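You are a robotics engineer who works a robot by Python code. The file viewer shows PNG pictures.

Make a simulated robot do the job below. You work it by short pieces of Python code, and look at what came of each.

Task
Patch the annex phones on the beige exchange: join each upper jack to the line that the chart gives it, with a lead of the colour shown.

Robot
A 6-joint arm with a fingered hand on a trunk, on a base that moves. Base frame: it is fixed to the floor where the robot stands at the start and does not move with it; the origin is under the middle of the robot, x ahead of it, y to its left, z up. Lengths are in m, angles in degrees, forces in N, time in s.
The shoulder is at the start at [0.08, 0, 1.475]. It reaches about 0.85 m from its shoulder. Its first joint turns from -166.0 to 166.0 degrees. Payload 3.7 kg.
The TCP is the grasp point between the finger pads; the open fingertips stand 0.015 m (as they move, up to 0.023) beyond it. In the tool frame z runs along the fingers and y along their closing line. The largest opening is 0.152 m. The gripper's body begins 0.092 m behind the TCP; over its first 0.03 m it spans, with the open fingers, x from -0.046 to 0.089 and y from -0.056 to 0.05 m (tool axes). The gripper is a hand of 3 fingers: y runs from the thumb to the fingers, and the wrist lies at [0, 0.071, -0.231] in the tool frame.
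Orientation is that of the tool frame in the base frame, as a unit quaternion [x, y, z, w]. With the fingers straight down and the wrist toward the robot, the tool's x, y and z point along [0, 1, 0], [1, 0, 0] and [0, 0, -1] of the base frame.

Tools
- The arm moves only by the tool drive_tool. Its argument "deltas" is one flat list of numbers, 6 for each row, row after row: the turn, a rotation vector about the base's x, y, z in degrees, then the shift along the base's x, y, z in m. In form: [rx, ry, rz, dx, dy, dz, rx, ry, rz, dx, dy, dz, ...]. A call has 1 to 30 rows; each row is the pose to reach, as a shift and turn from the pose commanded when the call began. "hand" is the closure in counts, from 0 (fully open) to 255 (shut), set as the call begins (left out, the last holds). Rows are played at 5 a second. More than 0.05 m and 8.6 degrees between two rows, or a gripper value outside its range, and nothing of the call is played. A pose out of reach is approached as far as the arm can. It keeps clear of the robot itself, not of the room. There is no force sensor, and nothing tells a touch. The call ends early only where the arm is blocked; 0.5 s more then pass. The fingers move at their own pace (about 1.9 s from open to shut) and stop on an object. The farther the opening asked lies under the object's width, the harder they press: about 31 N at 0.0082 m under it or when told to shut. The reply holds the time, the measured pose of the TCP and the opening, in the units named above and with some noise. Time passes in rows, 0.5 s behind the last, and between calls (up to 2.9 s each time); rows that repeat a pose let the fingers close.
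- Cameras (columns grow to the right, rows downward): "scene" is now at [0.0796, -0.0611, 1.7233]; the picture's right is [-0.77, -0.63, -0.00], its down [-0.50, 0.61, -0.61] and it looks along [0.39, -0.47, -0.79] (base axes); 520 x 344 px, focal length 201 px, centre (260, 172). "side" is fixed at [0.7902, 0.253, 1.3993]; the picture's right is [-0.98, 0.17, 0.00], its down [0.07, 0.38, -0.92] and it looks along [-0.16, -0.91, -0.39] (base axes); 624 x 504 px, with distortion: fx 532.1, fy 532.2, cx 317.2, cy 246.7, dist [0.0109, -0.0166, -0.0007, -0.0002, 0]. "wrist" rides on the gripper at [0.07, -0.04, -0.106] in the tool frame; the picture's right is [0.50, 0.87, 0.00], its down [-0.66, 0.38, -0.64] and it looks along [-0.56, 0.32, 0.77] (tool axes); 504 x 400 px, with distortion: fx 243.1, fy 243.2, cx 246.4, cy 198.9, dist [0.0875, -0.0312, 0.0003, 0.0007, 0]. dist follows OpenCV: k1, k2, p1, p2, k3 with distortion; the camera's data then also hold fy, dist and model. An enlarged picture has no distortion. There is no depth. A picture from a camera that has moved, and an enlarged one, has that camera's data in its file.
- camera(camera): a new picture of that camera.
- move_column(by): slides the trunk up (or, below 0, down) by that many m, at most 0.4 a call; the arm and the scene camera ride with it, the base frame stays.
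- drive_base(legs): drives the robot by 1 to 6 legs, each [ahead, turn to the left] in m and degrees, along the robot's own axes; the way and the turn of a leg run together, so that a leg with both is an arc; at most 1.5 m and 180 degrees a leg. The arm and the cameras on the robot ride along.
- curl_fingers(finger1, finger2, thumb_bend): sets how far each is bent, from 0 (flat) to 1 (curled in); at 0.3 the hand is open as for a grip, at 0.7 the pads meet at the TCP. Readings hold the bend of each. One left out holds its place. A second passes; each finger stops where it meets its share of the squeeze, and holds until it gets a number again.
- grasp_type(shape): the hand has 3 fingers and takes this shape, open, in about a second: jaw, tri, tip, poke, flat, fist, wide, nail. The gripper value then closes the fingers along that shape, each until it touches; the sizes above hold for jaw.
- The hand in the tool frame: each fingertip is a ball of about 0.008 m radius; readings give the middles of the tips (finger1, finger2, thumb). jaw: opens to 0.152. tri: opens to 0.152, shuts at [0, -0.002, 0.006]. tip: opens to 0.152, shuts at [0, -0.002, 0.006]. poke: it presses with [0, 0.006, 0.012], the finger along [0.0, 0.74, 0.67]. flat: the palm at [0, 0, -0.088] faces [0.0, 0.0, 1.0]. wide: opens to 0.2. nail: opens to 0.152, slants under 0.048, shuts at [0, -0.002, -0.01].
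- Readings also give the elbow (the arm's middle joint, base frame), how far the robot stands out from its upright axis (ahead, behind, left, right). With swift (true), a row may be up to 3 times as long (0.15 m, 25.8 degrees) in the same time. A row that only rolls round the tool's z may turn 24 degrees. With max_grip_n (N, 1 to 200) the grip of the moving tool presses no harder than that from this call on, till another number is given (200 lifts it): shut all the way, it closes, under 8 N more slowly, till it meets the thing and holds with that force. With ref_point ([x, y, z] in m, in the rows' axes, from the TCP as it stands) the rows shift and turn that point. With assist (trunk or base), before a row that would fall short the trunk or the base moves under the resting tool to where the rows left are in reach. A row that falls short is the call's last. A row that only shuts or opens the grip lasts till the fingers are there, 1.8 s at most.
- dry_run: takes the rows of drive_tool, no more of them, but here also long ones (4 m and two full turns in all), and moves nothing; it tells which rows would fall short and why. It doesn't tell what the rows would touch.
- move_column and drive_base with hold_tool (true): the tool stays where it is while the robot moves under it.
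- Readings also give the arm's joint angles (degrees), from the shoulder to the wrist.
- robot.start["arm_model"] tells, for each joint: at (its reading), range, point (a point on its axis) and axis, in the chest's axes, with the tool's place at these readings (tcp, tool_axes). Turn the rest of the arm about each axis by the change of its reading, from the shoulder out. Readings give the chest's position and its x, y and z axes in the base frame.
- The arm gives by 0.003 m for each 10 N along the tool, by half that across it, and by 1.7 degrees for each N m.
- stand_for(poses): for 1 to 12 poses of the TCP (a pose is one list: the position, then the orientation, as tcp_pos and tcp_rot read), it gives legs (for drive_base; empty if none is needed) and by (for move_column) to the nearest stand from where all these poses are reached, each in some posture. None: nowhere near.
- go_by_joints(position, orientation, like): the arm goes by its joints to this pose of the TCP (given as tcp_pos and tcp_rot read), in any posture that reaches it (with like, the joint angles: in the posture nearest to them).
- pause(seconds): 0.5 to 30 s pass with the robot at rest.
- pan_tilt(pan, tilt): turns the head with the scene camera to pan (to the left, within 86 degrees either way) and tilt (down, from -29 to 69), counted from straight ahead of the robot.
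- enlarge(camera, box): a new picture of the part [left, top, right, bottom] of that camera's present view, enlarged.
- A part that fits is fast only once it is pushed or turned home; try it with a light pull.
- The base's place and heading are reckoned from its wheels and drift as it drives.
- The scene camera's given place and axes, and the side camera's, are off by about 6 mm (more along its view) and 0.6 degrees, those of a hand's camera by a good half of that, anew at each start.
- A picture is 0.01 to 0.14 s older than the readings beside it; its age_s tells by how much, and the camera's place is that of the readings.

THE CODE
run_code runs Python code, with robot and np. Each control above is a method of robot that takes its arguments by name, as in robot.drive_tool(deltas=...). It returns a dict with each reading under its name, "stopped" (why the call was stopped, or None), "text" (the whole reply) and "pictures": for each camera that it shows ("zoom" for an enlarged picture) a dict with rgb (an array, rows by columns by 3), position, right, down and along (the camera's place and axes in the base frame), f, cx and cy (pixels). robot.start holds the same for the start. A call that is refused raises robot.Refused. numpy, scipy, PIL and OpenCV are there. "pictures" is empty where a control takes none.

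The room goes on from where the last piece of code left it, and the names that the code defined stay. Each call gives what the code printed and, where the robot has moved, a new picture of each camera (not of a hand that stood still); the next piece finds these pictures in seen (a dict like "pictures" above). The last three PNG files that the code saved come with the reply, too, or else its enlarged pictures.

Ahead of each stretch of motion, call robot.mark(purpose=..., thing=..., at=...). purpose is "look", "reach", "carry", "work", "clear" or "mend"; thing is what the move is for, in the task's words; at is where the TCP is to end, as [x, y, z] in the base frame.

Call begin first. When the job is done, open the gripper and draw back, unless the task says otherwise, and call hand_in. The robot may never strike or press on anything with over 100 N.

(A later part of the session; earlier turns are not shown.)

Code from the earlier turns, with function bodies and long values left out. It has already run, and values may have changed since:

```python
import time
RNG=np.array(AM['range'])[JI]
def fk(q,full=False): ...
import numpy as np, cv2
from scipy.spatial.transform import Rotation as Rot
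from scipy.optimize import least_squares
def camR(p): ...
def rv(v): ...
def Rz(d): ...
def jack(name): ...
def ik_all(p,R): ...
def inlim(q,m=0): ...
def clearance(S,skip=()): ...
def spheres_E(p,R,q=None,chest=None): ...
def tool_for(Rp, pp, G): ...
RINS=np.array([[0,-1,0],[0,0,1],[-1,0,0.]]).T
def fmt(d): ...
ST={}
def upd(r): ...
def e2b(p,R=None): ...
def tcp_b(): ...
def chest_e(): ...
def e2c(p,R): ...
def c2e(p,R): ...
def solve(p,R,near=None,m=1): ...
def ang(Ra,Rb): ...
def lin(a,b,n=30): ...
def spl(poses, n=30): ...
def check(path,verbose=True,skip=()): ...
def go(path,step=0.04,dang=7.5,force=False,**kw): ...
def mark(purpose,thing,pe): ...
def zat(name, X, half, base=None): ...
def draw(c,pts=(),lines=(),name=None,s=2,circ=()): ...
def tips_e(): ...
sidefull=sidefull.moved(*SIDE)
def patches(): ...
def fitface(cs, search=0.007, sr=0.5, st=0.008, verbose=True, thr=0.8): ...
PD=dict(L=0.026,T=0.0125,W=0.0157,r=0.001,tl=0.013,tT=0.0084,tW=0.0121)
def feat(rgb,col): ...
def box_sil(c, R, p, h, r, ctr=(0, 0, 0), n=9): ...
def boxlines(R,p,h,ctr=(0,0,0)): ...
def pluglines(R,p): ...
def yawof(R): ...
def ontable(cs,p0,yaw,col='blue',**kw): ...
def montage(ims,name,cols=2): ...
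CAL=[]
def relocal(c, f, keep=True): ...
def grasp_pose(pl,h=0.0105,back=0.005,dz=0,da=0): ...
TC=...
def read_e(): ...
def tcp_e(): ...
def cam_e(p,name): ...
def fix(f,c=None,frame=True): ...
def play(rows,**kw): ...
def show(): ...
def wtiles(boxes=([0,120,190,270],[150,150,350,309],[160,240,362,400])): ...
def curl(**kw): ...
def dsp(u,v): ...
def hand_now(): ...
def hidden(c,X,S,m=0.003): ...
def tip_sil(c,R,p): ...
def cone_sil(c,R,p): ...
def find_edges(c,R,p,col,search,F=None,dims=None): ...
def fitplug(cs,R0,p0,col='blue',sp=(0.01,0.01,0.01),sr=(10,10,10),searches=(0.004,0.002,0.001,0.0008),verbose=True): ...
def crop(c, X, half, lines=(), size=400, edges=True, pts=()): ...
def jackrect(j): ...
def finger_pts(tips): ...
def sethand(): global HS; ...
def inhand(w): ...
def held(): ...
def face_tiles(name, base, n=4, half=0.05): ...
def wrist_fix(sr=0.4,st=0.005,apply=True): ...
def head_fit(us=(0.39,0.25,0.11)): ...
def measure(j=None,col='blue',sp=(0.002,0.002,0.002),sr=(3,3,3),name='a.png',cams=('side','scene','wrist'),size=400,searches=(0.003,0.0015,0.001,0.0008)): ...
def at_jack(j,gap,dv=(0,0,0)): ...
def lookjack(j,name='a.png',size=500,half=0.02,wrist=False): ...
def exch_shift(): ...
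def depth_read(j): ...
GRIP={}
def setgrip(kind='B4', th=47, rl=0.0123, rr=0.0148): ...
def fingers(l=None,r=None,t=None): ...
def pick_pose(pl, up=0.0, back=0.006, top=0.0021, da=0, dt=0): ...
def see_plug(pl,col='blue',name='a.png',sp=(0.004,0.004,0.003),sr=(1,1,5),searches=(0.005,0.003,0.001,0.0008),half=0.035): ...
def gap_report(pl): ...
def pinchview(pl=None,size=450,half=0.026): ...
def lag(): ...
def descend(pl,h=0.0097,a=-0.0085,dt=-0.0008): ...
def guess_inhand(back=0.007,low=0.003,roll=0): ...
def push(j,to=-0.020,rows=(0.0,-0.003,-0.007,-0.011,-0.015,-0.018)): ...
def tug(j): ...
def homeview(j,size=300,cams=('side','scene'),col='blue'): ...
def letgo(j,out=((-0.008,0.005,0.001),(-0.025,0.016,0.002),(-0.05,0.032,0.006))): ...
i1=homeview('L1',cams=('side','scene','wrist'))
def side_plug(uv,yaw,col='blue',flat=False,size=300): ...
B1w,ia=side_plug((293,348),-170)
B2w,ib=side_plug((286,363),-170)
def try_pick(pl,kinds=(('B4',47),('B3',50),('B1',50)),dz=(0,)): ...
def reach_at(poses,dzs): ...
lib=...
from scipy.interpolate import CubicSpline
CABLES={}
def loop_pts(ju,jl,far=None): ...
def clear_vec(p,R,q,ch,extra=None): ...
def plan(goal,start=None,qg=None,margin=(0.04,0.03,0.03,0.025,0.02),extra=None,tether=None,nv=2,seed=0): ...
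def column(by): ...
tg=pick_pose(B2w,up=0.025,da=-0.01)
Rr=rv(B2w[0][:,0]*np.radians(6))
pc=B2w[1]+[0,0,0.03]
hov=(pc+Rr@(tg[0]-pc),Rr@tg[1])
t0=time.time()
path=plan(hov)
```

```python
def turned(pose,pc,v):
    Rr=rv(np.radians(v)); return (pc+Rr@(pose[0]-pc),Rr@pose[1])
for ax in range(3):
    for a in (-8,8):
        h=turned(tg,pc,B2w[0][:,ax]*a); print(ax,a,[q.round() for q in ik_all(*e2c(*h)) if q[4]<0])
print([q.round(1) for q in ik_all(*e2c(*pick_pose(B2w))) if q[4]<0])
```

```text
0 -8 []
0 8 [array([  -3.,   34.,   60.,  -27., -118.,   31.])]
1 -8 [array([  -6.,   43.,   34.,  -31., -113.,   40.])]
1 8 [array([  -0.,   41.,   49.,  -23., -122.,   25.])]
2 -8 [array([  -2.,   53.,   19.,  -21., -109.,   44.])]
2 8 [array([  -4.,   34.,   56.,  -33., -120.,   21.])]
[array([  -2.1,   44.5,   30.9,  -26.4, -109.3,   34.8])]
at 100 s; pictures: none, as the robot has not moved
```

```python
hov=turned(tg,pc,B2w[0][:,1]*-7); print(solve(*hov))
t0=time.time(); path=plan(hov); print(time.time()-t0)
ok,best=check(path)
if ok and min(best.values())>0.012:
    r=go(path); r=fingers(l=0.645,r=0.635); show()
    B2v=see_plug(B2w); gap_report(B2v)
```

```text
[  -5.6613   42.793    35.3516  -31.0046 -113.6292   38.4645]
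plan len 0.28 clear(table,exch,chart,plugs,cables) [ 20.  30. 151.  44.  39.] mid [ 45.  30. 152.  62.  55.] tcp lo [0.17 0.06 0.04] hi [0.35 0.12 0.2 ]
5.920612812042236
ok qmin [  -8.   20.   35.  -31. -114.  -32.] qmax [ 21.  43.  85.  72. -91.  38.] end [  -6.   43.   35.  -31. -114.   38.] jump 2.5 {'table': 20, 'exch': 30, 'chart': 150, 'plugs': 44}
ok qmin [  -8.   20.   35.  -31. -114.  -32.] qmax [ 21.  43.  85.  72. -91.  38.] end [  -6.   43.   35.  -31. -114.   38.] jump 2.5 {'table': 20, 'exch': 30, 'chart': 150, 'plugs': 44}
t 104.9 cmd [0.167  0.1213 0.0447] read-cmd mm [0.1 0.3 1.4] 0.4 q [  -5.5   42.1   37.4  -31.1 -114.5   37.5] bend [0.64, 0.82, 0.63] tips [[0.0172, 0.0098, 0.007], [0.0098, -0.006, -0.0121], [0.0, -0.0223, 0.0068]]
plug: n [46] inl 46 med 0.21 rot [-0.2 -0.4  0.1] shift mm [-2.57  3.82 -4.62]
plug [0.1529 0.1159 0.0025] -167.9
balls (a,t,height) mm  left [-15.6  14.2  36.4] right [-15.3 -22.2  37.1] tucked [-31.4  -3.2  47.1]
at 105 s; pictures: scene, wrist, side, a.png
```

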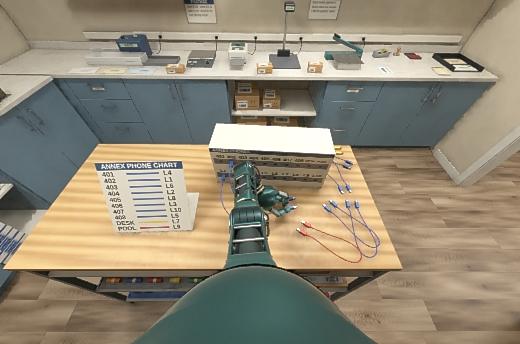

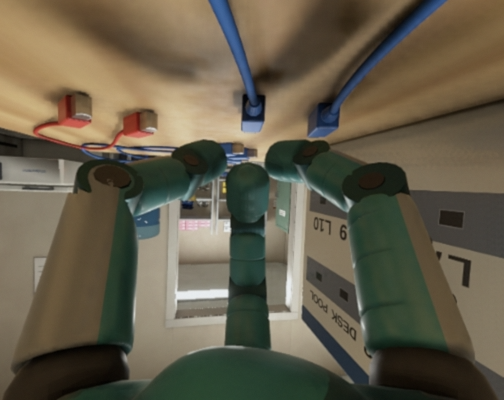

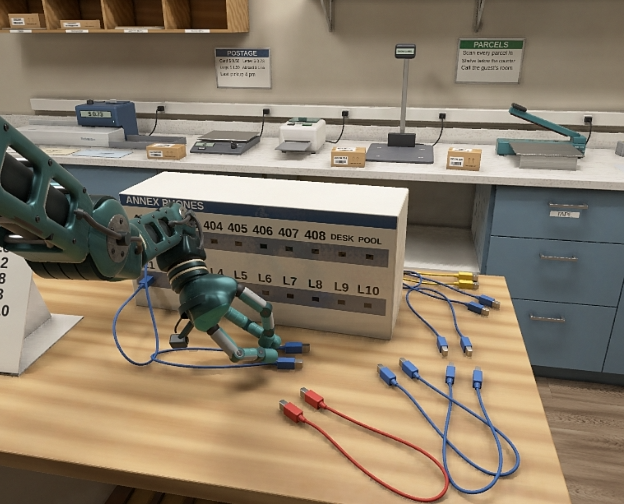

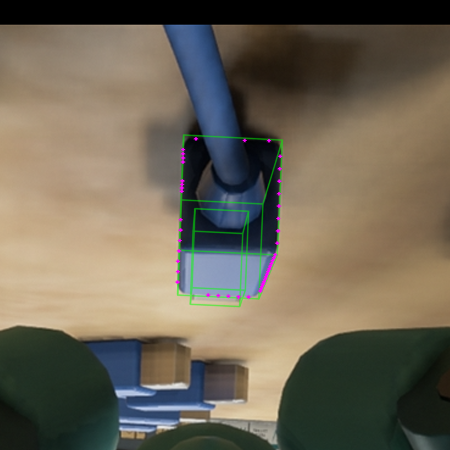

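```python
f=wrist_fix(apply=False)
X=tips_e()[[0,2]].mean(0); K1=zat('side',X+[0.03,0,0.01],0.06,sidefull); b,fh=head_fit(); K2=zat('scene',X+[0.03,0,0.01],0.06).moved(*fh)
K5=zat('wrist',X,0.05); wp=K5.p
CAL2=list(CAL)+[(camR(wp),np.array(wp['position']),K5.R,K5.t+(B2w[1]-B2v[1]),tcp_b(),1)]
def res(x):
    Rb=Rz(yawof(ST['Rbe'])+np.degrees(x[0])); tb=ST['tbe']+x[1:4]; o=[]
    for Rc,pc_,Rf,pf,(pt,Rt),st in CAL2:
        o+=list((Rb@(pt+Rt@(TC[1]+TC[0]@x[4:7]))+tb-pf)/0.001); o+=list(Rot.from_matrix(Rb@Rt@TC[0]@rv(x[7:10])@Rf.T).as_rotvec()/0.005)
    return np.r_[o,x[4:7]/0.003,x[7:10]/0.005]
sol=least_squares(res,np.zeros(10),x_scale=0.001,loss='soft_l1'); print(len(CAL2),np.degrees(sol.x[0]),sol.x[1:4]*1e3,'mount',sol.x[4:7]*1e3,np.degrees(sol.x[7:10])); print(sol.fun[:-6].reshape(-1,6).round(1))
HE=sol.x
Rb=Rz(yawof(ST['Rbe'])+np.degrees(HE[0])); tb=ST['tbe']+HE[1:4]; pt,Rt=tcp_b(); T2=(np.array(ST['r']['fingertips'])@Rt.T+pt)@Rb.T+tb
montage([draw(K1,circ=[(x,0.008) for x in T2],s=1),draw(K2,circ=[(x,0.008) for x in T2],s=1.2)],'a.png'); print(T2,tips_e())
```

```text
face: n 17 inl 14 med 0.34 rot [-0.07 -0.3  -0.09] shift mm [-1.06  1.37  4.19]
face: n 83 inl 83 med 0.61 rot [-0. -0.  0.] shift mm [-0.89 -0.61  0.4 ]
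10 -0.15573224851938253 [0.0361 5.5228 1.0148] mount [-1.1507  1.0548  2.746 ] [ 0.0036  0.1257 -0.0887]
[[ 0.2  0.   1.5  1.   0.4  0.4]
 [ 0.3 -0.1 -0.4  0.1  0.1  0.3]
 [ 0.4 -0.8  0.1  0.  -0.1  0.3]
 [ 0.6  1.  -0.2 -0.1 -0.3 -0. ]
 [-0.8  0.3  1.8  3.4  0.1  0.1]
 [-1.1  0.  -1.8 -2.  -0.1 -0.7]
 [ 0.4 -0.7  0.3  0.2 -0.2 -0. ]
 [ 0.  -0.1  0.  -0.1  0.5 -0.3]
 [-1.3  0.2 -0.5 -0.2  0.  -0.1]
 [ 0.6  0.2 -0.3 -0.2 -1.2 -0.3]]
[[0.1712 0.1087 0.0342]
 [0.183  0.1291 0.045 ]
 [0.1634 0.1443 0.0348]] [[0.1712 0.1053 0.0317]
 [0.183  0.1257 0.0425]
 [0.1633 0.1409 0.0325]]
at 105 s; pictures: a.png
```

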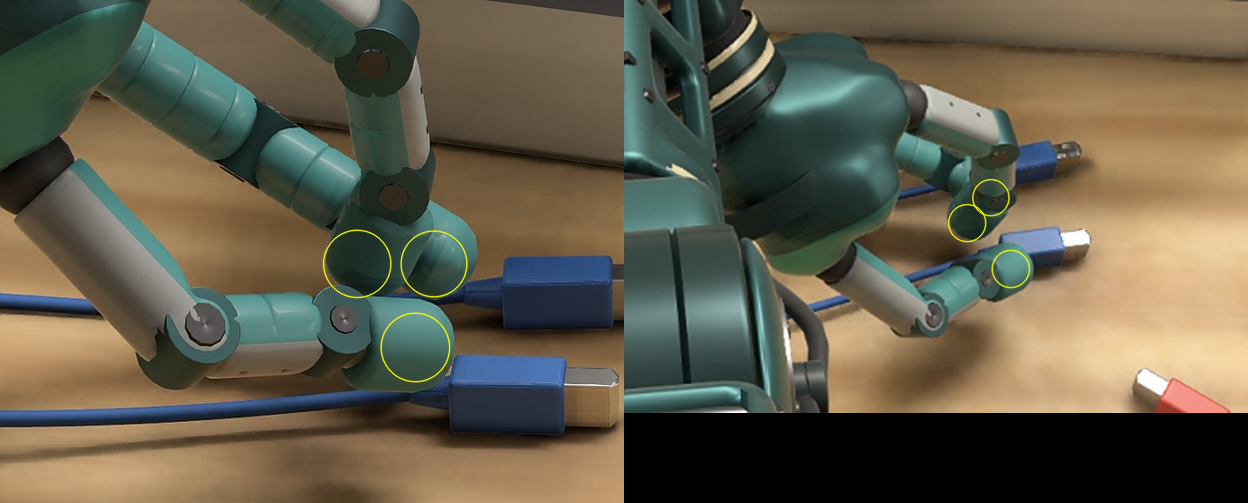

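```python
TC[1]=TC[1]+TC[0]@HE[4:7]; TC[0]=TC[0]@rv(HE[7:10]); ST['Rbe']=Rb; ST['tbe']=tb; ST['cmd']=read_e()
def sethead(p,fh):
    Rr=camR(p); ST['head']=(Rr.T@ST['Rbe'].T@fh[0], Rr.T@(e2b(fh[1])-np.array(p['position'])))
sethead(K2.p,fh)
_desc=descend
def descend(pl,h=0.0093,a=-0.0075,dt=0.0): return _desc(pl,h,a,dt)
B2v=see_plug(B2w); gap_report(B2v)
r=descend(B2v); lag(); gap_report(B2v); i1=pinchview(B2v)
K1=zat('side',B2w[1],0.035,sidefull); montage([i1,crop(K1,B2w[1],0.035,size=450,edges=False)],'a.png')
```

```text
plug: n [53] inl 53 med 0.17 rot [ 0.4 -0.1  0.1] shift mm [-1.75 -0.29 -0.87]
plug [0.1513 0.1197 0.0063] -167.8
balls (a,t,height) mm  left [-17.2  15.   35.1] right [-17.  -21.5  35.7] tucked [-33.   -2.4  45.9]
lag mm [-0.6 -0.7 -0.4] rot [ 0.   0.1 -0.1] tips [[0.0172, 0.0098, 0.007], [0.0098, -0.006, -0.0121], [0.0, -0.0223, 0.0068]]
balls (a,t,height) mm  left [-7.7 18.2  8.9] right [ -7.3 -18.2   9.7] tucked [-22.    0.8  21.6]
at 106 s; pictures: scene, wrist, side, a.png
```

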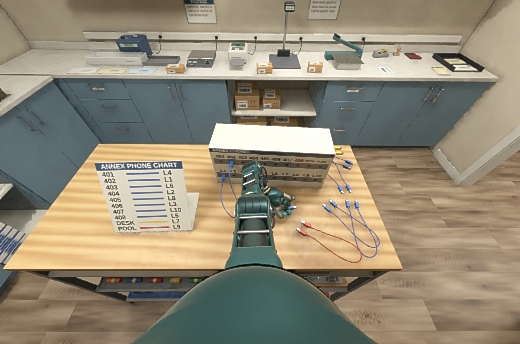

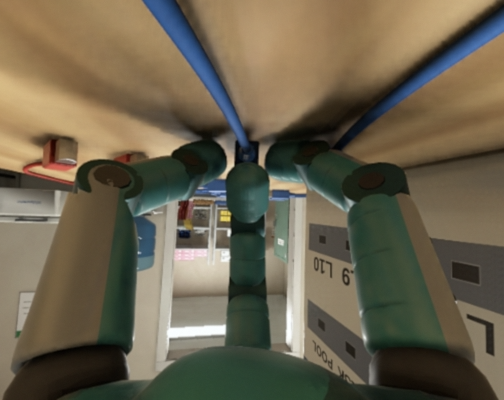

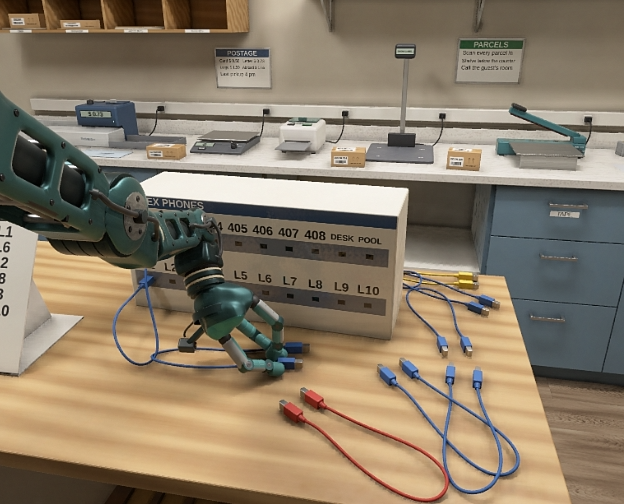

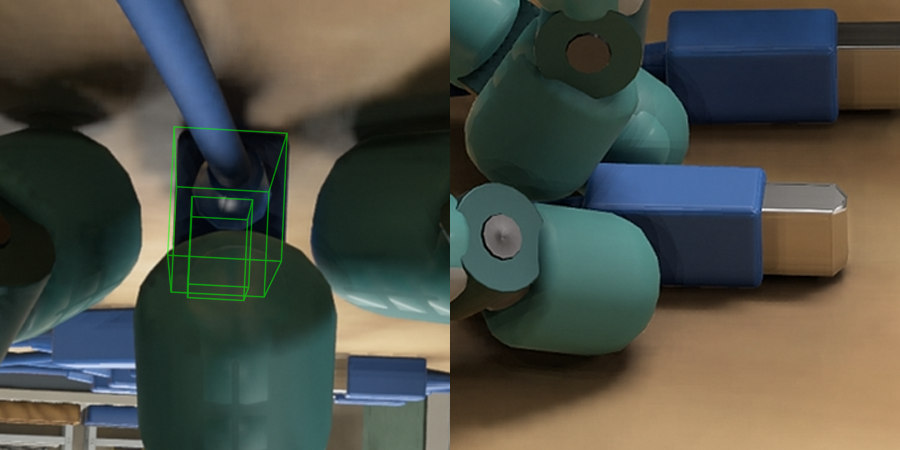

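```python
r=fingers(l=0.74,r=0.675); lag(); gap_report(B2v); i1=pinchview(B2v)
K1=zat('side',B2w[1],0.035,sidefull); montage([i1,crop(K1,B2w[1],0.035,size=450,edges=False)],'a.png')
tp=np.array(ST['r']['fingertips']); print(np.linalg.norm(tp[0]-tp[2]),ST['r']['bend'])
```

```text
lag mm [-0.5 -0.5 -0.7] rot [0.2 0.1 0. ] tips [[0.0126, 0.0073, 0.0073], [0.0098, -0.006, -0.0121], [0.0005, -0.0126, 0.0063]]
balls (a,t,height) mm  left [-5.5 13.9 10.9] right [-5.  -9.3 12.9] tucked [-22.    0.8  21.6]
0.023311370616074897 [0.66, 0.82, 0.67]
at 108 s; pictures: scene, wrist, side, a.png
```

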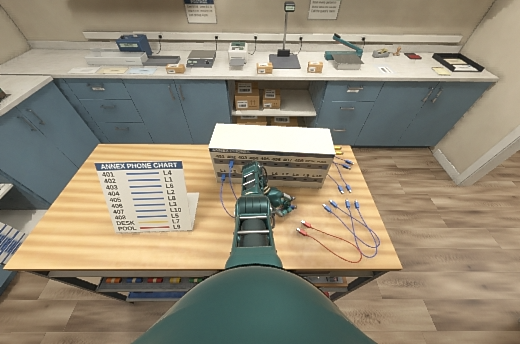

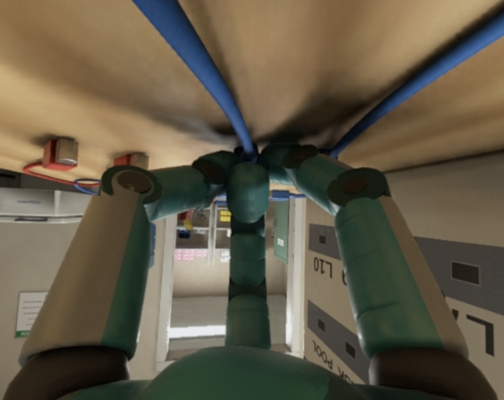

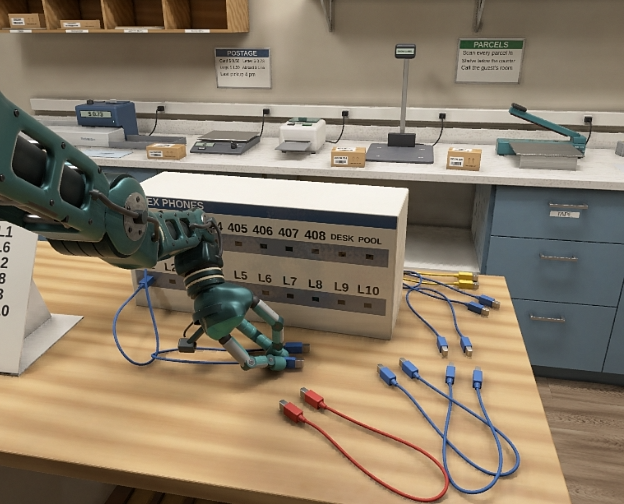

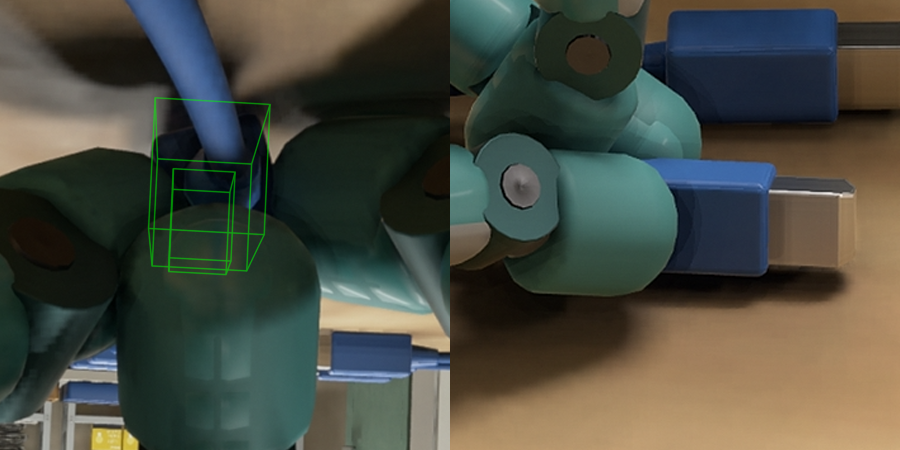

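```python
lib=r'''
def plug_spheres():
    R,p=ST['G']; return np.array([(*(p+R[:,0]*a),0.007) for a in (-0.008,0.005,0.02)])
def lowRI(d=2.0): return rv([np.radians(d),0,0])@RINS
def carry(j,lift=(0,0,0.03),gap=0.025,side=0.045,run=True,**kw):
    p,R=tcp_e(); up=(p+lift,R)
    if solve(*up,m=0) is None: raise RuntimeError('lift out of range')
    pre=at_jack(j,gap); via=at_jack(j,gap+0.012,(-side,0,0.006))
    path=lin((p,R),up,8)+plan(via,start=up,extra=plug_spheres(),**kw)+lin(via,pre,12)
    print('home',fmt(clearance(spheres_E(*at_jack(j,-0.0127)))),solve(*at_jack(j,-0.02)))
    ST['path']=path; ok,best=check(path[6:])
    if run and ok and min(best.values())>0.002:
        mark('carry',ST.get('what','blue lead')+' to jack '+j,at_jack(j,-0.0127)[0]); go(path); show(); return True
    return False
'''
open('lib12.py','w').write(lib); exec(lib)
guess_inhand(back=0.007,low=0.003,roll=-8); ST['RI']=lowRI()
if carry('L2',lift=(0,0,0.012)):
    wrist_fix(); w=measure('L2',sp=(0.003,0.003,0.003),sr=(8,6,6),searches=(0.005,0.003,0.0015,0.001,0.0008))
```

```text
plan len 0.28 clear(table,exch,chart,plugs,cables) [ 13.  28. 106.  25.  17.] mid [ 39.  28. 106.  25.  17.] tcp lo [0.16 0.06 0.03] hi [0.37 0.12 0.09]
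home {'table': 7, 'exch': 12, 'chart': 154, 'plugs': 32} None
ok qmin [ -12.   22.   23.  -29. -114.  -64.] qmax [ 19.  59.  48.  71. -69.  34.] end [ 12.  24.  43.  71. -69. -64.] jump 7.4 {'table': 7, 'exch': 28, 'chart': 106, 'plugs': 25}
ok qmin [ -12.   22.   23.  -29. -114.  -64.] qmax [ 19.  59.  48.  71. -69.  36.] end [ 12.  24.  43.  71. -69. -64.] jump 2.2 {'table': 4, 'exch': 28, 'chart': 106, 'plugs': 25}
t 113.0 cmd [0.3958 0.0586 0.0609] read-cmd mm [ 0.8 -1.9 -1.5] 0.4 q [ 11.8  24.7  41.2  71.9 -68.5 -65. ] bend [0.65, 0.82, 0.67] tips [[0.0138, 0.008, 0.0084], [0.0098, -0.006, -0.0121], [0.0005, -0.0098, 0.0033]]
face: n 14 inl 13 med 0.4 rot [-0.18  0.01 -0.05] shift mm [ 0.68 -1.51 -1.73]
face: n 98 inl 98 med 0.7 rot [-0.01 -0.01 -0.  ] shift mm [-0.06  0.05 -0.26]
plug: n [31, 41, 6] inl 77 med 0.35 rot [-9.  -0.4 -3.5] shift mm [ 3.63  0.48 -1.09]
tip-jack mm [ 1.35 19.93 -2.42] angles [-9.  -0.4 -3.3]
at 113 s; pictures: scene, wrist, side, a.png
```

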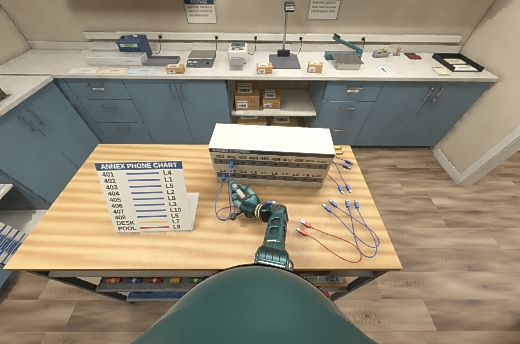

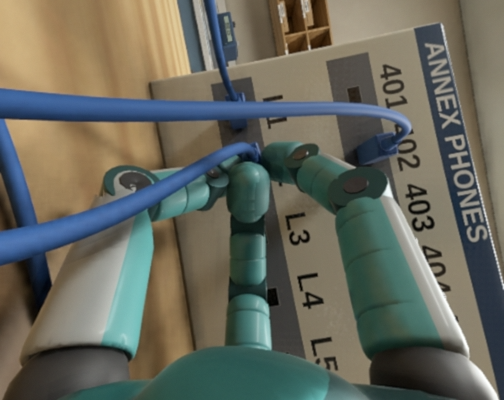

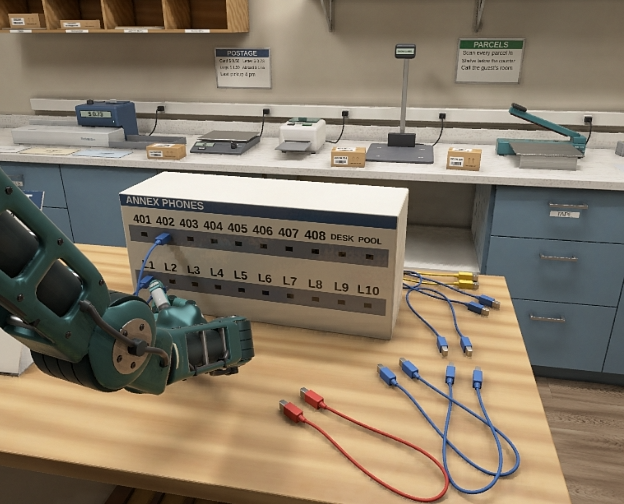

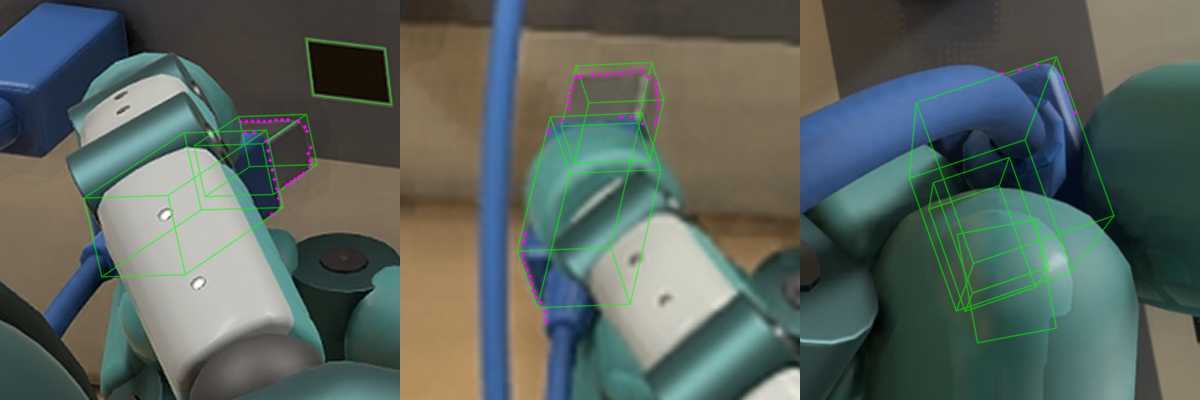

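```python
inhand(w); print(ST['G'])
def column(by,hold=False):
    upd(robot.move_column(by=by,hold_tool=hold)); p,R=tcp_e(); ST['cmd']=(p if hold else p+[0,0,by],R)
column(-0.055,True); show(); sethand()
for pit in (2,3.5):
  for roll in (0,-3):
    ST['RI']=lowRI(pit)@rv([np.radians(roll),0,0]); h=at_jack('L2',-0.0127); q=solve(*h)
    S=spheres_E(*h,q,chest_e()); i=np.argsort(S[:,2]-S[:,3])[:4]; print(pit,roll,q.round(),fmt(clearance(S)),i,((S[i,2]-S[i,3])*1e3).round(1))
```

```text
(array([[-0.6395,  0.6368, -0.4306],
       [ 0.2858,  0.717 ,  0.6358],
       [ 0.7137,  0.2836, -0.6405]]), array([ 0.0026, -0.0009,  0.0174]))
t 114.7 cmd [0.3964 0.0571 0.0596] read-cmd mm [ 0.   0.2 -0.1] 0.1 q [ 11.8  19.   63.4  66.6 -74.4 -48.7] bend [0.65, 0.82, 0.67] tips [[0.0138, 0.008, 0.0084], [0.0098, -0.006, -0.0121], [0.0005, -0.0098, 0.0033]]
2 0 [ 12.  33.  29.  83. -71. -72.] {'table': -14, 'exch': 15, 'chart': 151, 'plugs': 34} [62 41 43 40] [-14.5 -12.8 -11.8  -9.3]
2 -3 [ 12.  31.  37.  78. -71. -67.] {'table': -9, 'exch': 15, 'chart': 153, 'plugs': 35} [41 62 40 43] [-8.8 -7.  -6.2 -5.4]
3.5 0 [ 12.  32.  33.  81. -72. -67.] {'table': -10, 'exch': 16, 'chart': 151, 'plugs': 34} [62 41 43 40] [-10.4  -9.3  -7.9  -6.1]
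3.5 -3 [ 12.  30.  40.  77. -72. -63.] {'table': -5, 'exch': 16, 'chart': 154, 'plugs': 35} [41 40 62 43] [-5.2 -2.9 -2.9 -1.6]
at 115 s; pictures: scene, wrist, side
```

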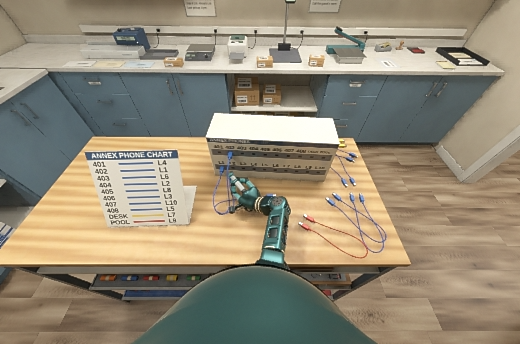

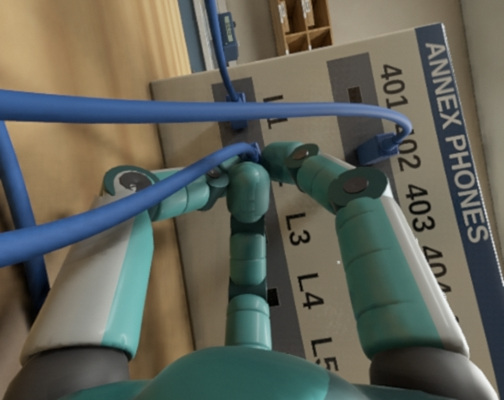

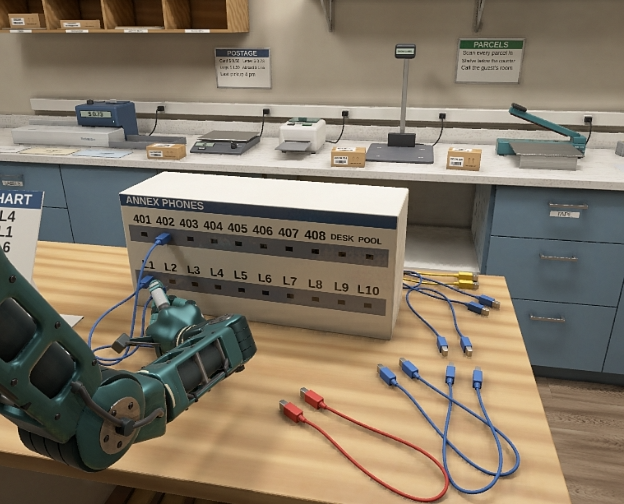

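```python
mark('work','blue lead: square the plug to jack L2',tcp_e()[0])
r=fingers(l=0.74,r=0.66); lag(); tp=np.array(ST['r']['fingertips']); print(np.linalg.norm(tp[0]-tp[2]),ST['r']['bend'])
ST['RI']=lowRI(2)
w=measure('L2',sp=(0.002,0.003,0.003),sr=(12,6,6),searches=(0.005,0.003,0.0015,0.001,0.0008))
```

```text
lag mm [ 0.   0.2 -0.2] rot [ 0.1  0.  -0. ] tips [[0.0148, 0.0075, 0.0078], [0.0098, -0.006, -0.0121], [0.0001, -0.0101, 0.0022]]
0.02360529601593676 [0.66, 0.82, 0.66]
face: n 93 inl 93 med 0.79 rot [-0.01 -0.   -0.  ] shift mm [ 0.18 -0.08 -0.04]
plug: n [22, 33, 11] inl 57 med 0.81 rot [ 2.4  4.5 -3.5] shift mm [ 0.78 -0.8  -0.94]
tip-jack mm [ 3.98 19.51 -5.29] angles [-6.4  3.7 -7.1]
at 116 s; pictures: scene, wrist, side, a.png
```

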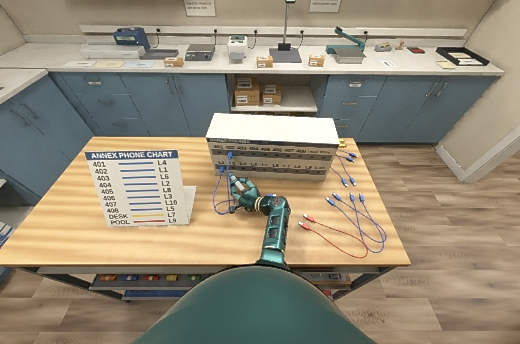

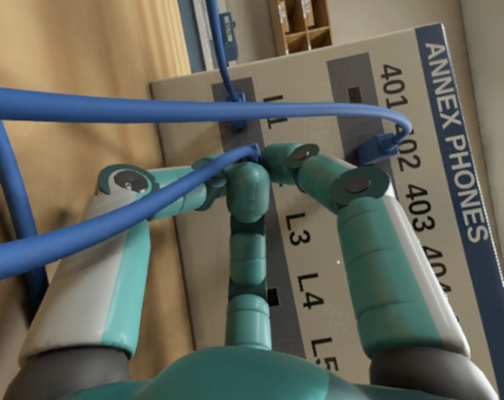

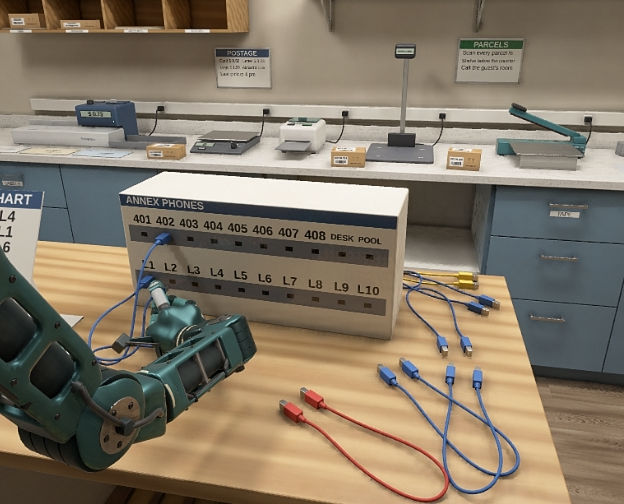

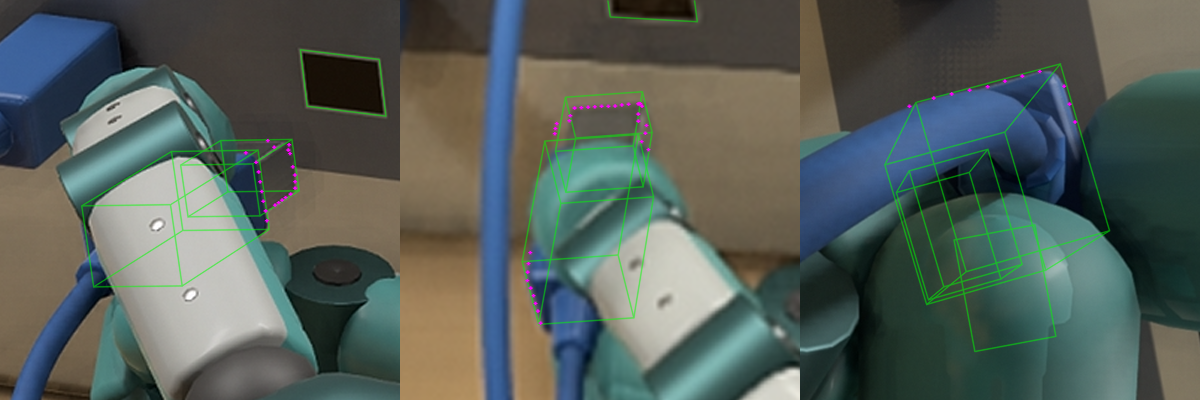

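```python
inhand(w); ST['RI']=RINS; print(ST['G'])
pre=at_jack('404',0.02); p,R=tcp_e()
print('home',fmt(clearance(spheres_E(*at_jack('404',-0.0127)))),solve(*at_jack('404',-0.02)))
mid=((p+pre[0])/2+[-0.015,0.012,-0.005],lin((p,R),pre,4)[0][1])
path=spl([mid,pre]); ok,best=check(path)
if ok and min(best.values())>0.003:
    mark('carry','blue lead to jack 404',at_jack('404',-0.0127)[0]); go(path,step=0.03); show()
    wrist_fix(); w=measure('404',sp=(0.002,0.002,0.002),sr=(5,5,5))
```

```text
(array([[-0.6402,  0.5778, -0.5063],
       [ 0.1906,  0.7579,  0.6239],
       [ 0.7442,  0.3029, -0.5953]]), array([ 0.002 , -0.0019,  0.0183]))
home {'table': 69, 'exch': 18, 'chart': 238, 'plugs': 79} [ 22.1828  26.3093  61.1147  75.4541 -80.424  -53.4436]
ok qmin [ 12.  17.  64.  66. -85. -49.] qmax [ 24.  19.  74.  75. -75. -47.] end [ 24.  19.  74.  75. -83. -49.] jump 1.0 {'table': 6, 'exch': 50, 'chart': 154, 'plugs': 41}
ok qmin [ 12.  17.  64.  66. -85. -49.] qmax [ 24.  19.  74.  75. -75. -47.] end [ 24.  19.  74.  75. -83. -49.] jump 1.0 {'table': 6, 'exch': 50, 'chart': 154, 'plugs': 41}
t 117.4 cmd [0.3035 0.0583 0.1468] read-cmd mm [ 0.2  0.2 -0.7] 0.2 q [ 23.8  18.6  73.4  74.6 -83.1 -49.4] bend [0.65, 0.82, 0.66] tips [[0.0148, 0.0075, 0.0078], [0.0098, -0.006, -0.0121], [0.0001, -0.0101, 0.0022]]
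face: n 19 inl 17 med 0.45 rot [ 0.12  0.14 -0.11] shift mm [ 1.32 -0.4  -0.85]
face: n 85 inl 83 med 0.72 rot [-0.01  0.   -0.  ] shift mm [-0.23  0.11  0.27]
plug: n [27, 56, 11] inl 87 med 1.16 rot [-2.9 -2.5  2.9] shift mm [-2.32  0.26  1.28]
tip-jack mm [-1.31 21.89  0.38] angles [-3.1 -2.6  2.8]
at 118 s; pictures: scene, wrist, side, a.png
```

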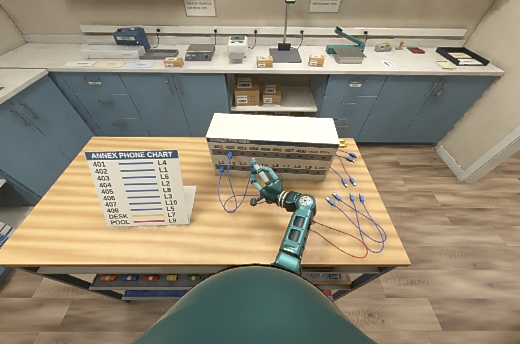

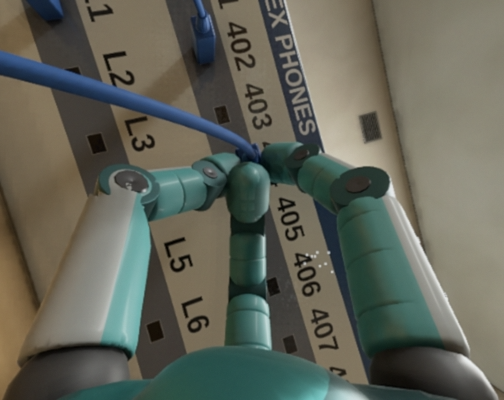

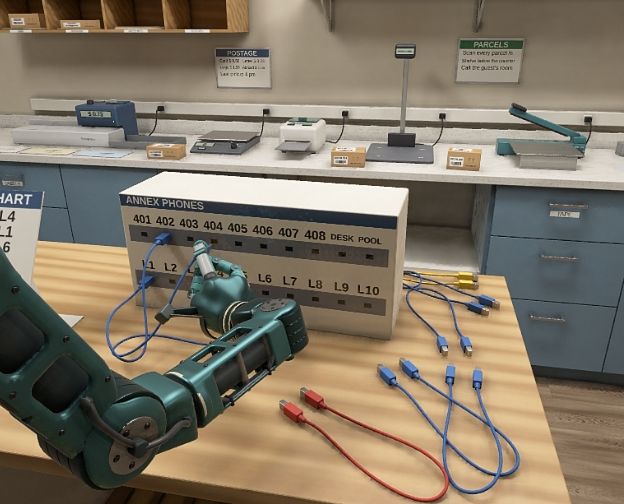

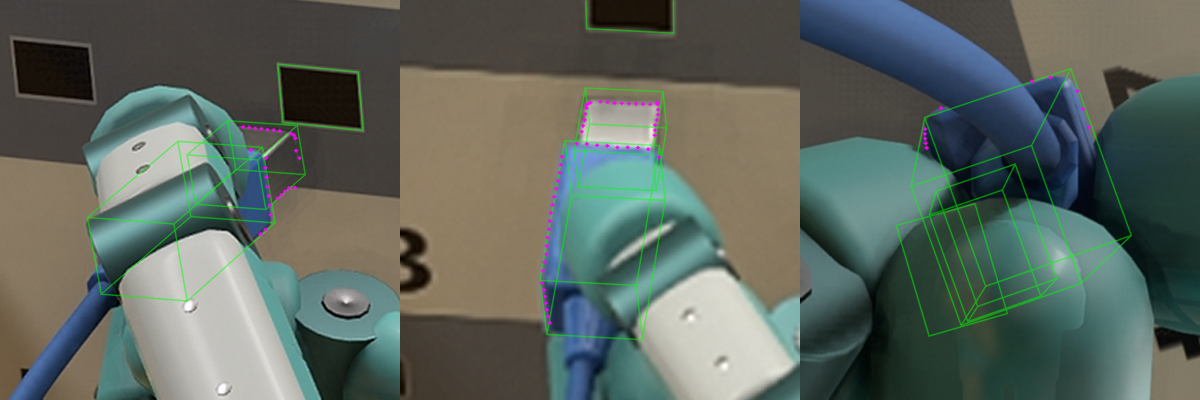

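```python
cs=ST['cs']
def rep(w,j):
    tip=w[1]+w[0][:,0]*(PD['L']/2+PD['tl']); print('   tip-jack',((tip-jack(j))*1e3).round(2),'angles',Rot.from_matrix(ST['RI'].T@w[0]).as_rotvec(degrees=True).round(1))
for sel in (cs[:2],cs):
    w2=fitplug(sel,*w,sp=(0.004,0.004,0.004),sr=(8,8,8),searches=(0.002,0.001,0.001,0.0006)); rep(w2,'404')
montage([crop(c,w2[1]+(w2[0][:,0]*0.008 if c.depth(w2[1])[0]>0.3 else 0),0.024 if c.depth(w2[1])[0]>0.3 else 0.016,pluglines(*w2),size=600) for c in cs],'a.png',cols=2)
```

```text
plug: n [25, 56] inl 75 med 1.02 rot [-0.8  0.6  0.3] shift mm [ 0.2  -0.27  0.01]
   tip-jack [-1.08 21.68  0.23] angles [-3.8 -2.   3. ]
plug: n [27, 55, 11] inl 85 med 1.12 rot [-0.1 -0.1  0. ] shift mm [-0.02  0.01  0.02]
   tip-jack [-1.36 21.92  0.41] angles [-3.1 -2.6  2.8]
at 118 s; pictures: a.png
```

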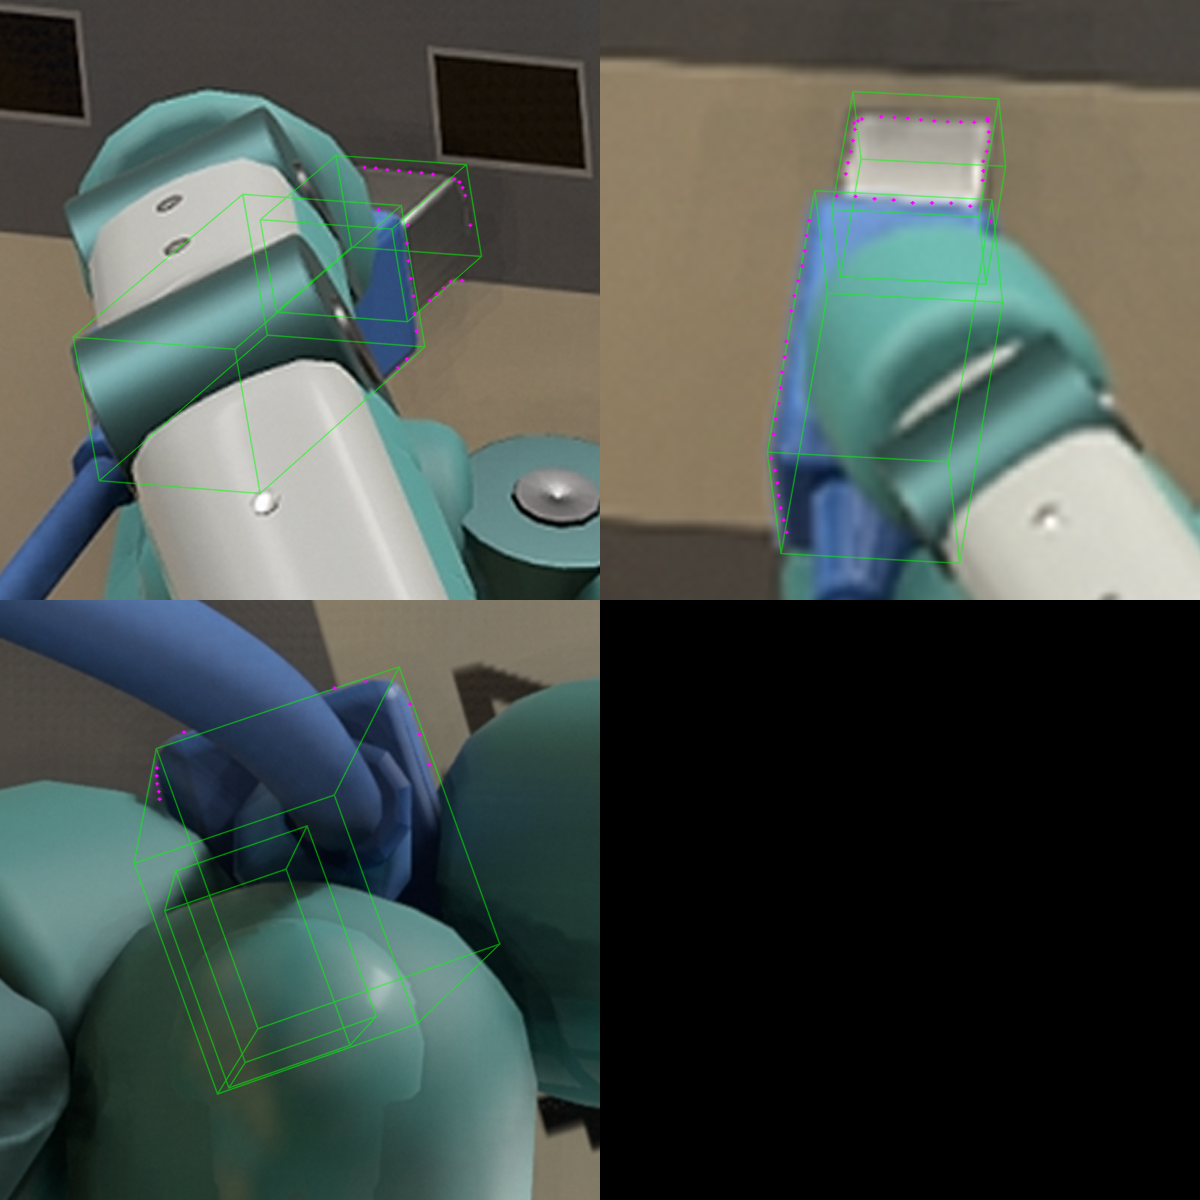

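```python
def approach(j,w,gap=0.003,**kw):
    inhand(w); go(lin(tcp_e(),at_jack(j,gap)),step=0.015,dang=4); lag(); wrist_fix(); return measure(j,**kw)
w=approach('404',w2)
```

```text
ok qmin [ 23.  19.  65.  75. -85. -50.] qmax [ 24.  24.  74.  77. -83. -49.] end [ 23.  24.  65.  77. -85. -50.] jump 0.3 {'table': 67, 'exch': 31, 'chart': 236, 'plugs': 79}
lag mm [-0.4  0.2 -1.8] rot [-0.1  0.  -0.1] tips [[0.0148, 0.0075, 0.0078], [0.0098, -0.006, -0.0121], [0.0001, -0.0101, 0.0022]]
face: n 19 inl 16 med 0.49 rot [-0.04  0.01 -0.05] shift mm [ 0.25  1.03 -0.11]
face: n 79 inl 79 med 0.62 rot [ 0.01 -0.   -0.01] shift mm [-0.52 -0.55 -0.58]
plug: n [20, 52, 9] inl 80 med 0.52 rot [-0.2  0.5 -0.2] shift mm [ 0.22  0.02 -0.23]
tip-jack mm [ 0.55  3.8  -0.08] angles [-0.2  0.4 -0.2]
at 119 s; pictures: scene, wrist, side, a.png
```

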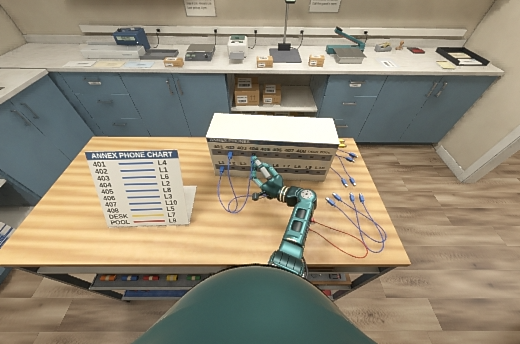

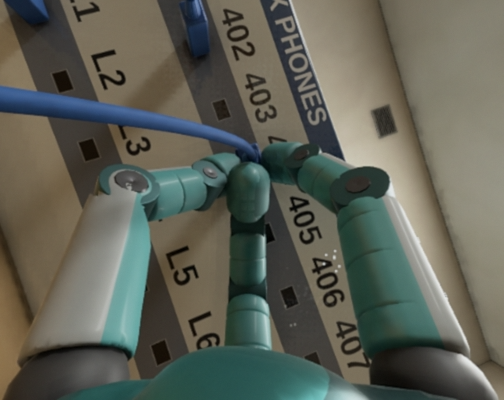

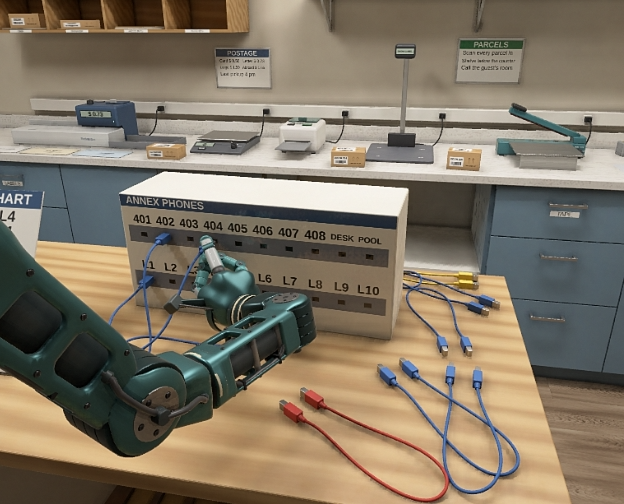

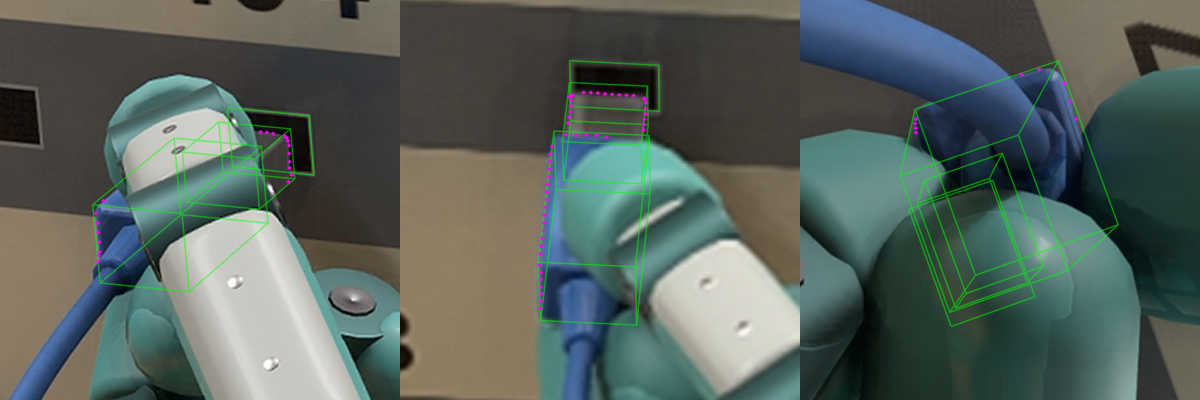

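```python
_play=play
def play(rows,tol=0.006,**kw):
    r=None
    while rows:
        cur=tcp_e(); k=0
        while k<min(30,len(rows)) and ang(rows[k][1],cur[1])<170: k+=1
        ch,rows=rows[:k],rows[k:]; d=[]
        for p,R in ch:
            d+=list(np.degrees(ST['Rbe'].T@Rot.from_matrix(R@cur[1].T).as_rotvec()))+list(ST['Rbe'].T@(p-cur[0]))
        r=upd(robot.drive_tool(deltas=[float(round(x,5)) for x in d],**kw)); ST['cmd']=ch[-1]
        p,R=read_e(); err=p-ch[-1][0]
        if r['stopped'] or np.linalg.norm(err)>tol or ang(R,ch[-1][1])>2.5:
            print('off target',err,round(ang(R,ch[-1][1]),2))
            if r['stopped'] or np.linalg.norm(err)>0.014: raise RuntimeError('off target')
    return r
def push(j,to=-0.021,rows=(0.001,-0.003,-0.007,-0.011,-0.015,-0.018)):
    mark('work',ST.get('what','blue lead')+' into jack '+j,at_jack(j,-0.0127)[0])
    d0=depth_read(j)+1e3*(held()[1]+held()[0][:,0]*(PD['L']/2+PD['tl']))[1]; ST['d0']=d0
    r=play([at_jack(j,g) for g in list(rows)+[to]],tol=0.012); lag(); d=depth_read(j)-d0; print('depth',round(d,1)); return d
inhand(w); push('404'); i1=homeview('404'); montage(i1,'a.png')
```

```text
lag mm [-2.2  5.8  1.6] rot [-0.1 -0.1  0.4] tips [[0.0092, 0.005, 0.0046], [0.0098, -0.006, -0.0121], [-0.0007, -0.0156, 0.0047]]
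depth 14.7
face: n 78 inl 78 med 0.67 rot [ 0.    0.   -0.01] shift mm [-0.46 -0.43 -0.63]
plug: n [32, 30] inl 54 med 0.7 rot [ -3.3 -11.2   2. ] shift mm [-7.78 -0.06 -3.95]
shoulder off the face mm 7.78
at 121 s; pictures: scene, wrist, side, a.png
```

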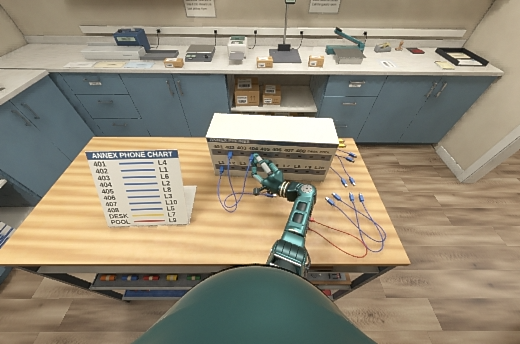

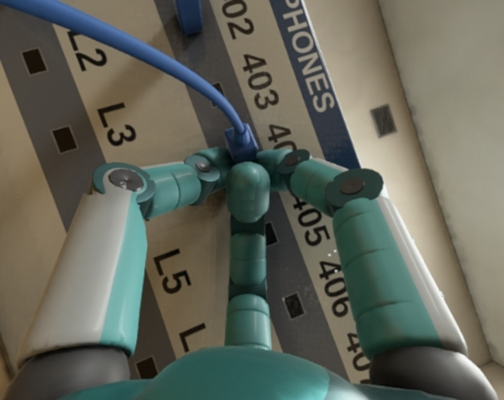

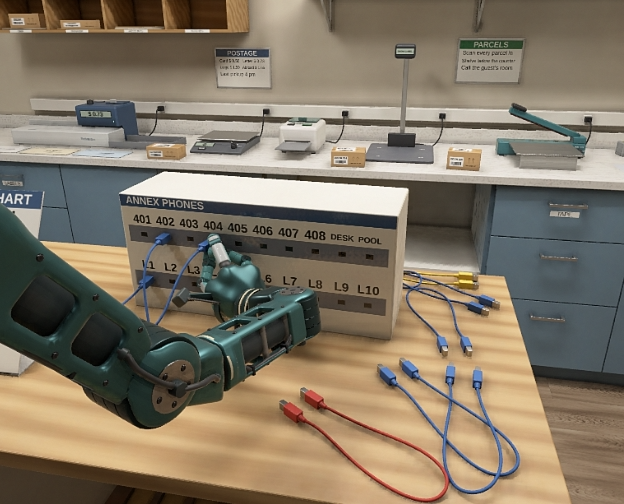

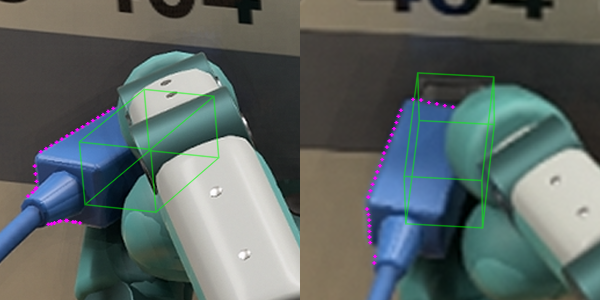

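```python
mark('mend','blue lead, part way in jack 404',tcp_e()[0]+[0,0.006,0])
p,R=tcp_e(); r=play([(p+[-0.001,0.0055,0],R)],tol=0.012); lag()
r=fingers(l=0.64,r=0.63); lag()
wrist_fix()
def fit_in_jack(j,gap,yaw=0,col='blue',cams=('side','scene','wrist'),size=400):
    Rp=RINS@rv([0,np.radians(yaw),0]); g=(Rp,jack(j)+[0,-0.002,0]-Rp[:,0]*(gap+0.002+PD['L']/2)); cs=[]
    if 'side' in cams: cs.append(zat('side',g[1],0.03,sidefull))
    if 'scene' in cams:
        b,fh=head_fit(); cs.append(zat('scene',g[1],0.03,b.moved(*fh)).moved(*fh))
    if 'wrist' in cams: cs.append(zat('wrist',g[1],0.026))
    ST['usetip']=False; w=fitplug(cs,*g,col=col,sp=(0.004,0.003,0.003),sr=(5,8,5),searches=(0.005,0.003,0.0015,0.001)); ST['usetip']=True
    rep(w,j); montage([crop(c,w[1],0.03 if c.depth(w[1])[0]>0.3 else 0.022,pluglines(*w)[:12]+jackrect(j),size=size) for c in cs],'a.png',cols=3); return w
w=fit_in_jack('404',0.0075,-8)
print('balls in plug frame',((tips_e()-w[1])@w[0]*1e3).round(1))
```

```text
lag mm [-1.2  0.5  1.4] rot [-0.   0.   0.4] tips [[0.0092, 0.005, 0.0046], [0.0098, -0.006, -0.0121], [-0.0007, -0.0156, 0.0047]]
lag mm [-1.5 -0.   1.7] rot [0.2 0.1 0.2] tips [[0.0171, 0.0103, 0.0061], [0.0098, -0.006, -0.0121], [-0.0007, -0.0213, 0.0061]]
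face: n 14 inl 13 med 0.51 rot [0.36 0.12 0.16] shift mm [-0.4  -0.22  1.49]
face: n 78 inl 78 med 0.7 rot [-0.   -0.   -0.01] shift mm [-1.23 -0.21 -0.1 ]
plug: n [28, 25, 37] inl 78 med 0.8 rot [ 0.  -2.2  3.1] shift mm [-0.64 -0.63 -0.77]
   tip-jack [-0.6  -4.44  0.81] angles [ -0.2 -10.2   3.1]
balls in plug frame [[  0.7  15.5  12.7]
 [-12.6  -5.4  18.6]
 [ -0.3 -18.3  -0.3]]
at 122 s; pictures: scene, wrist, side, a.png
```

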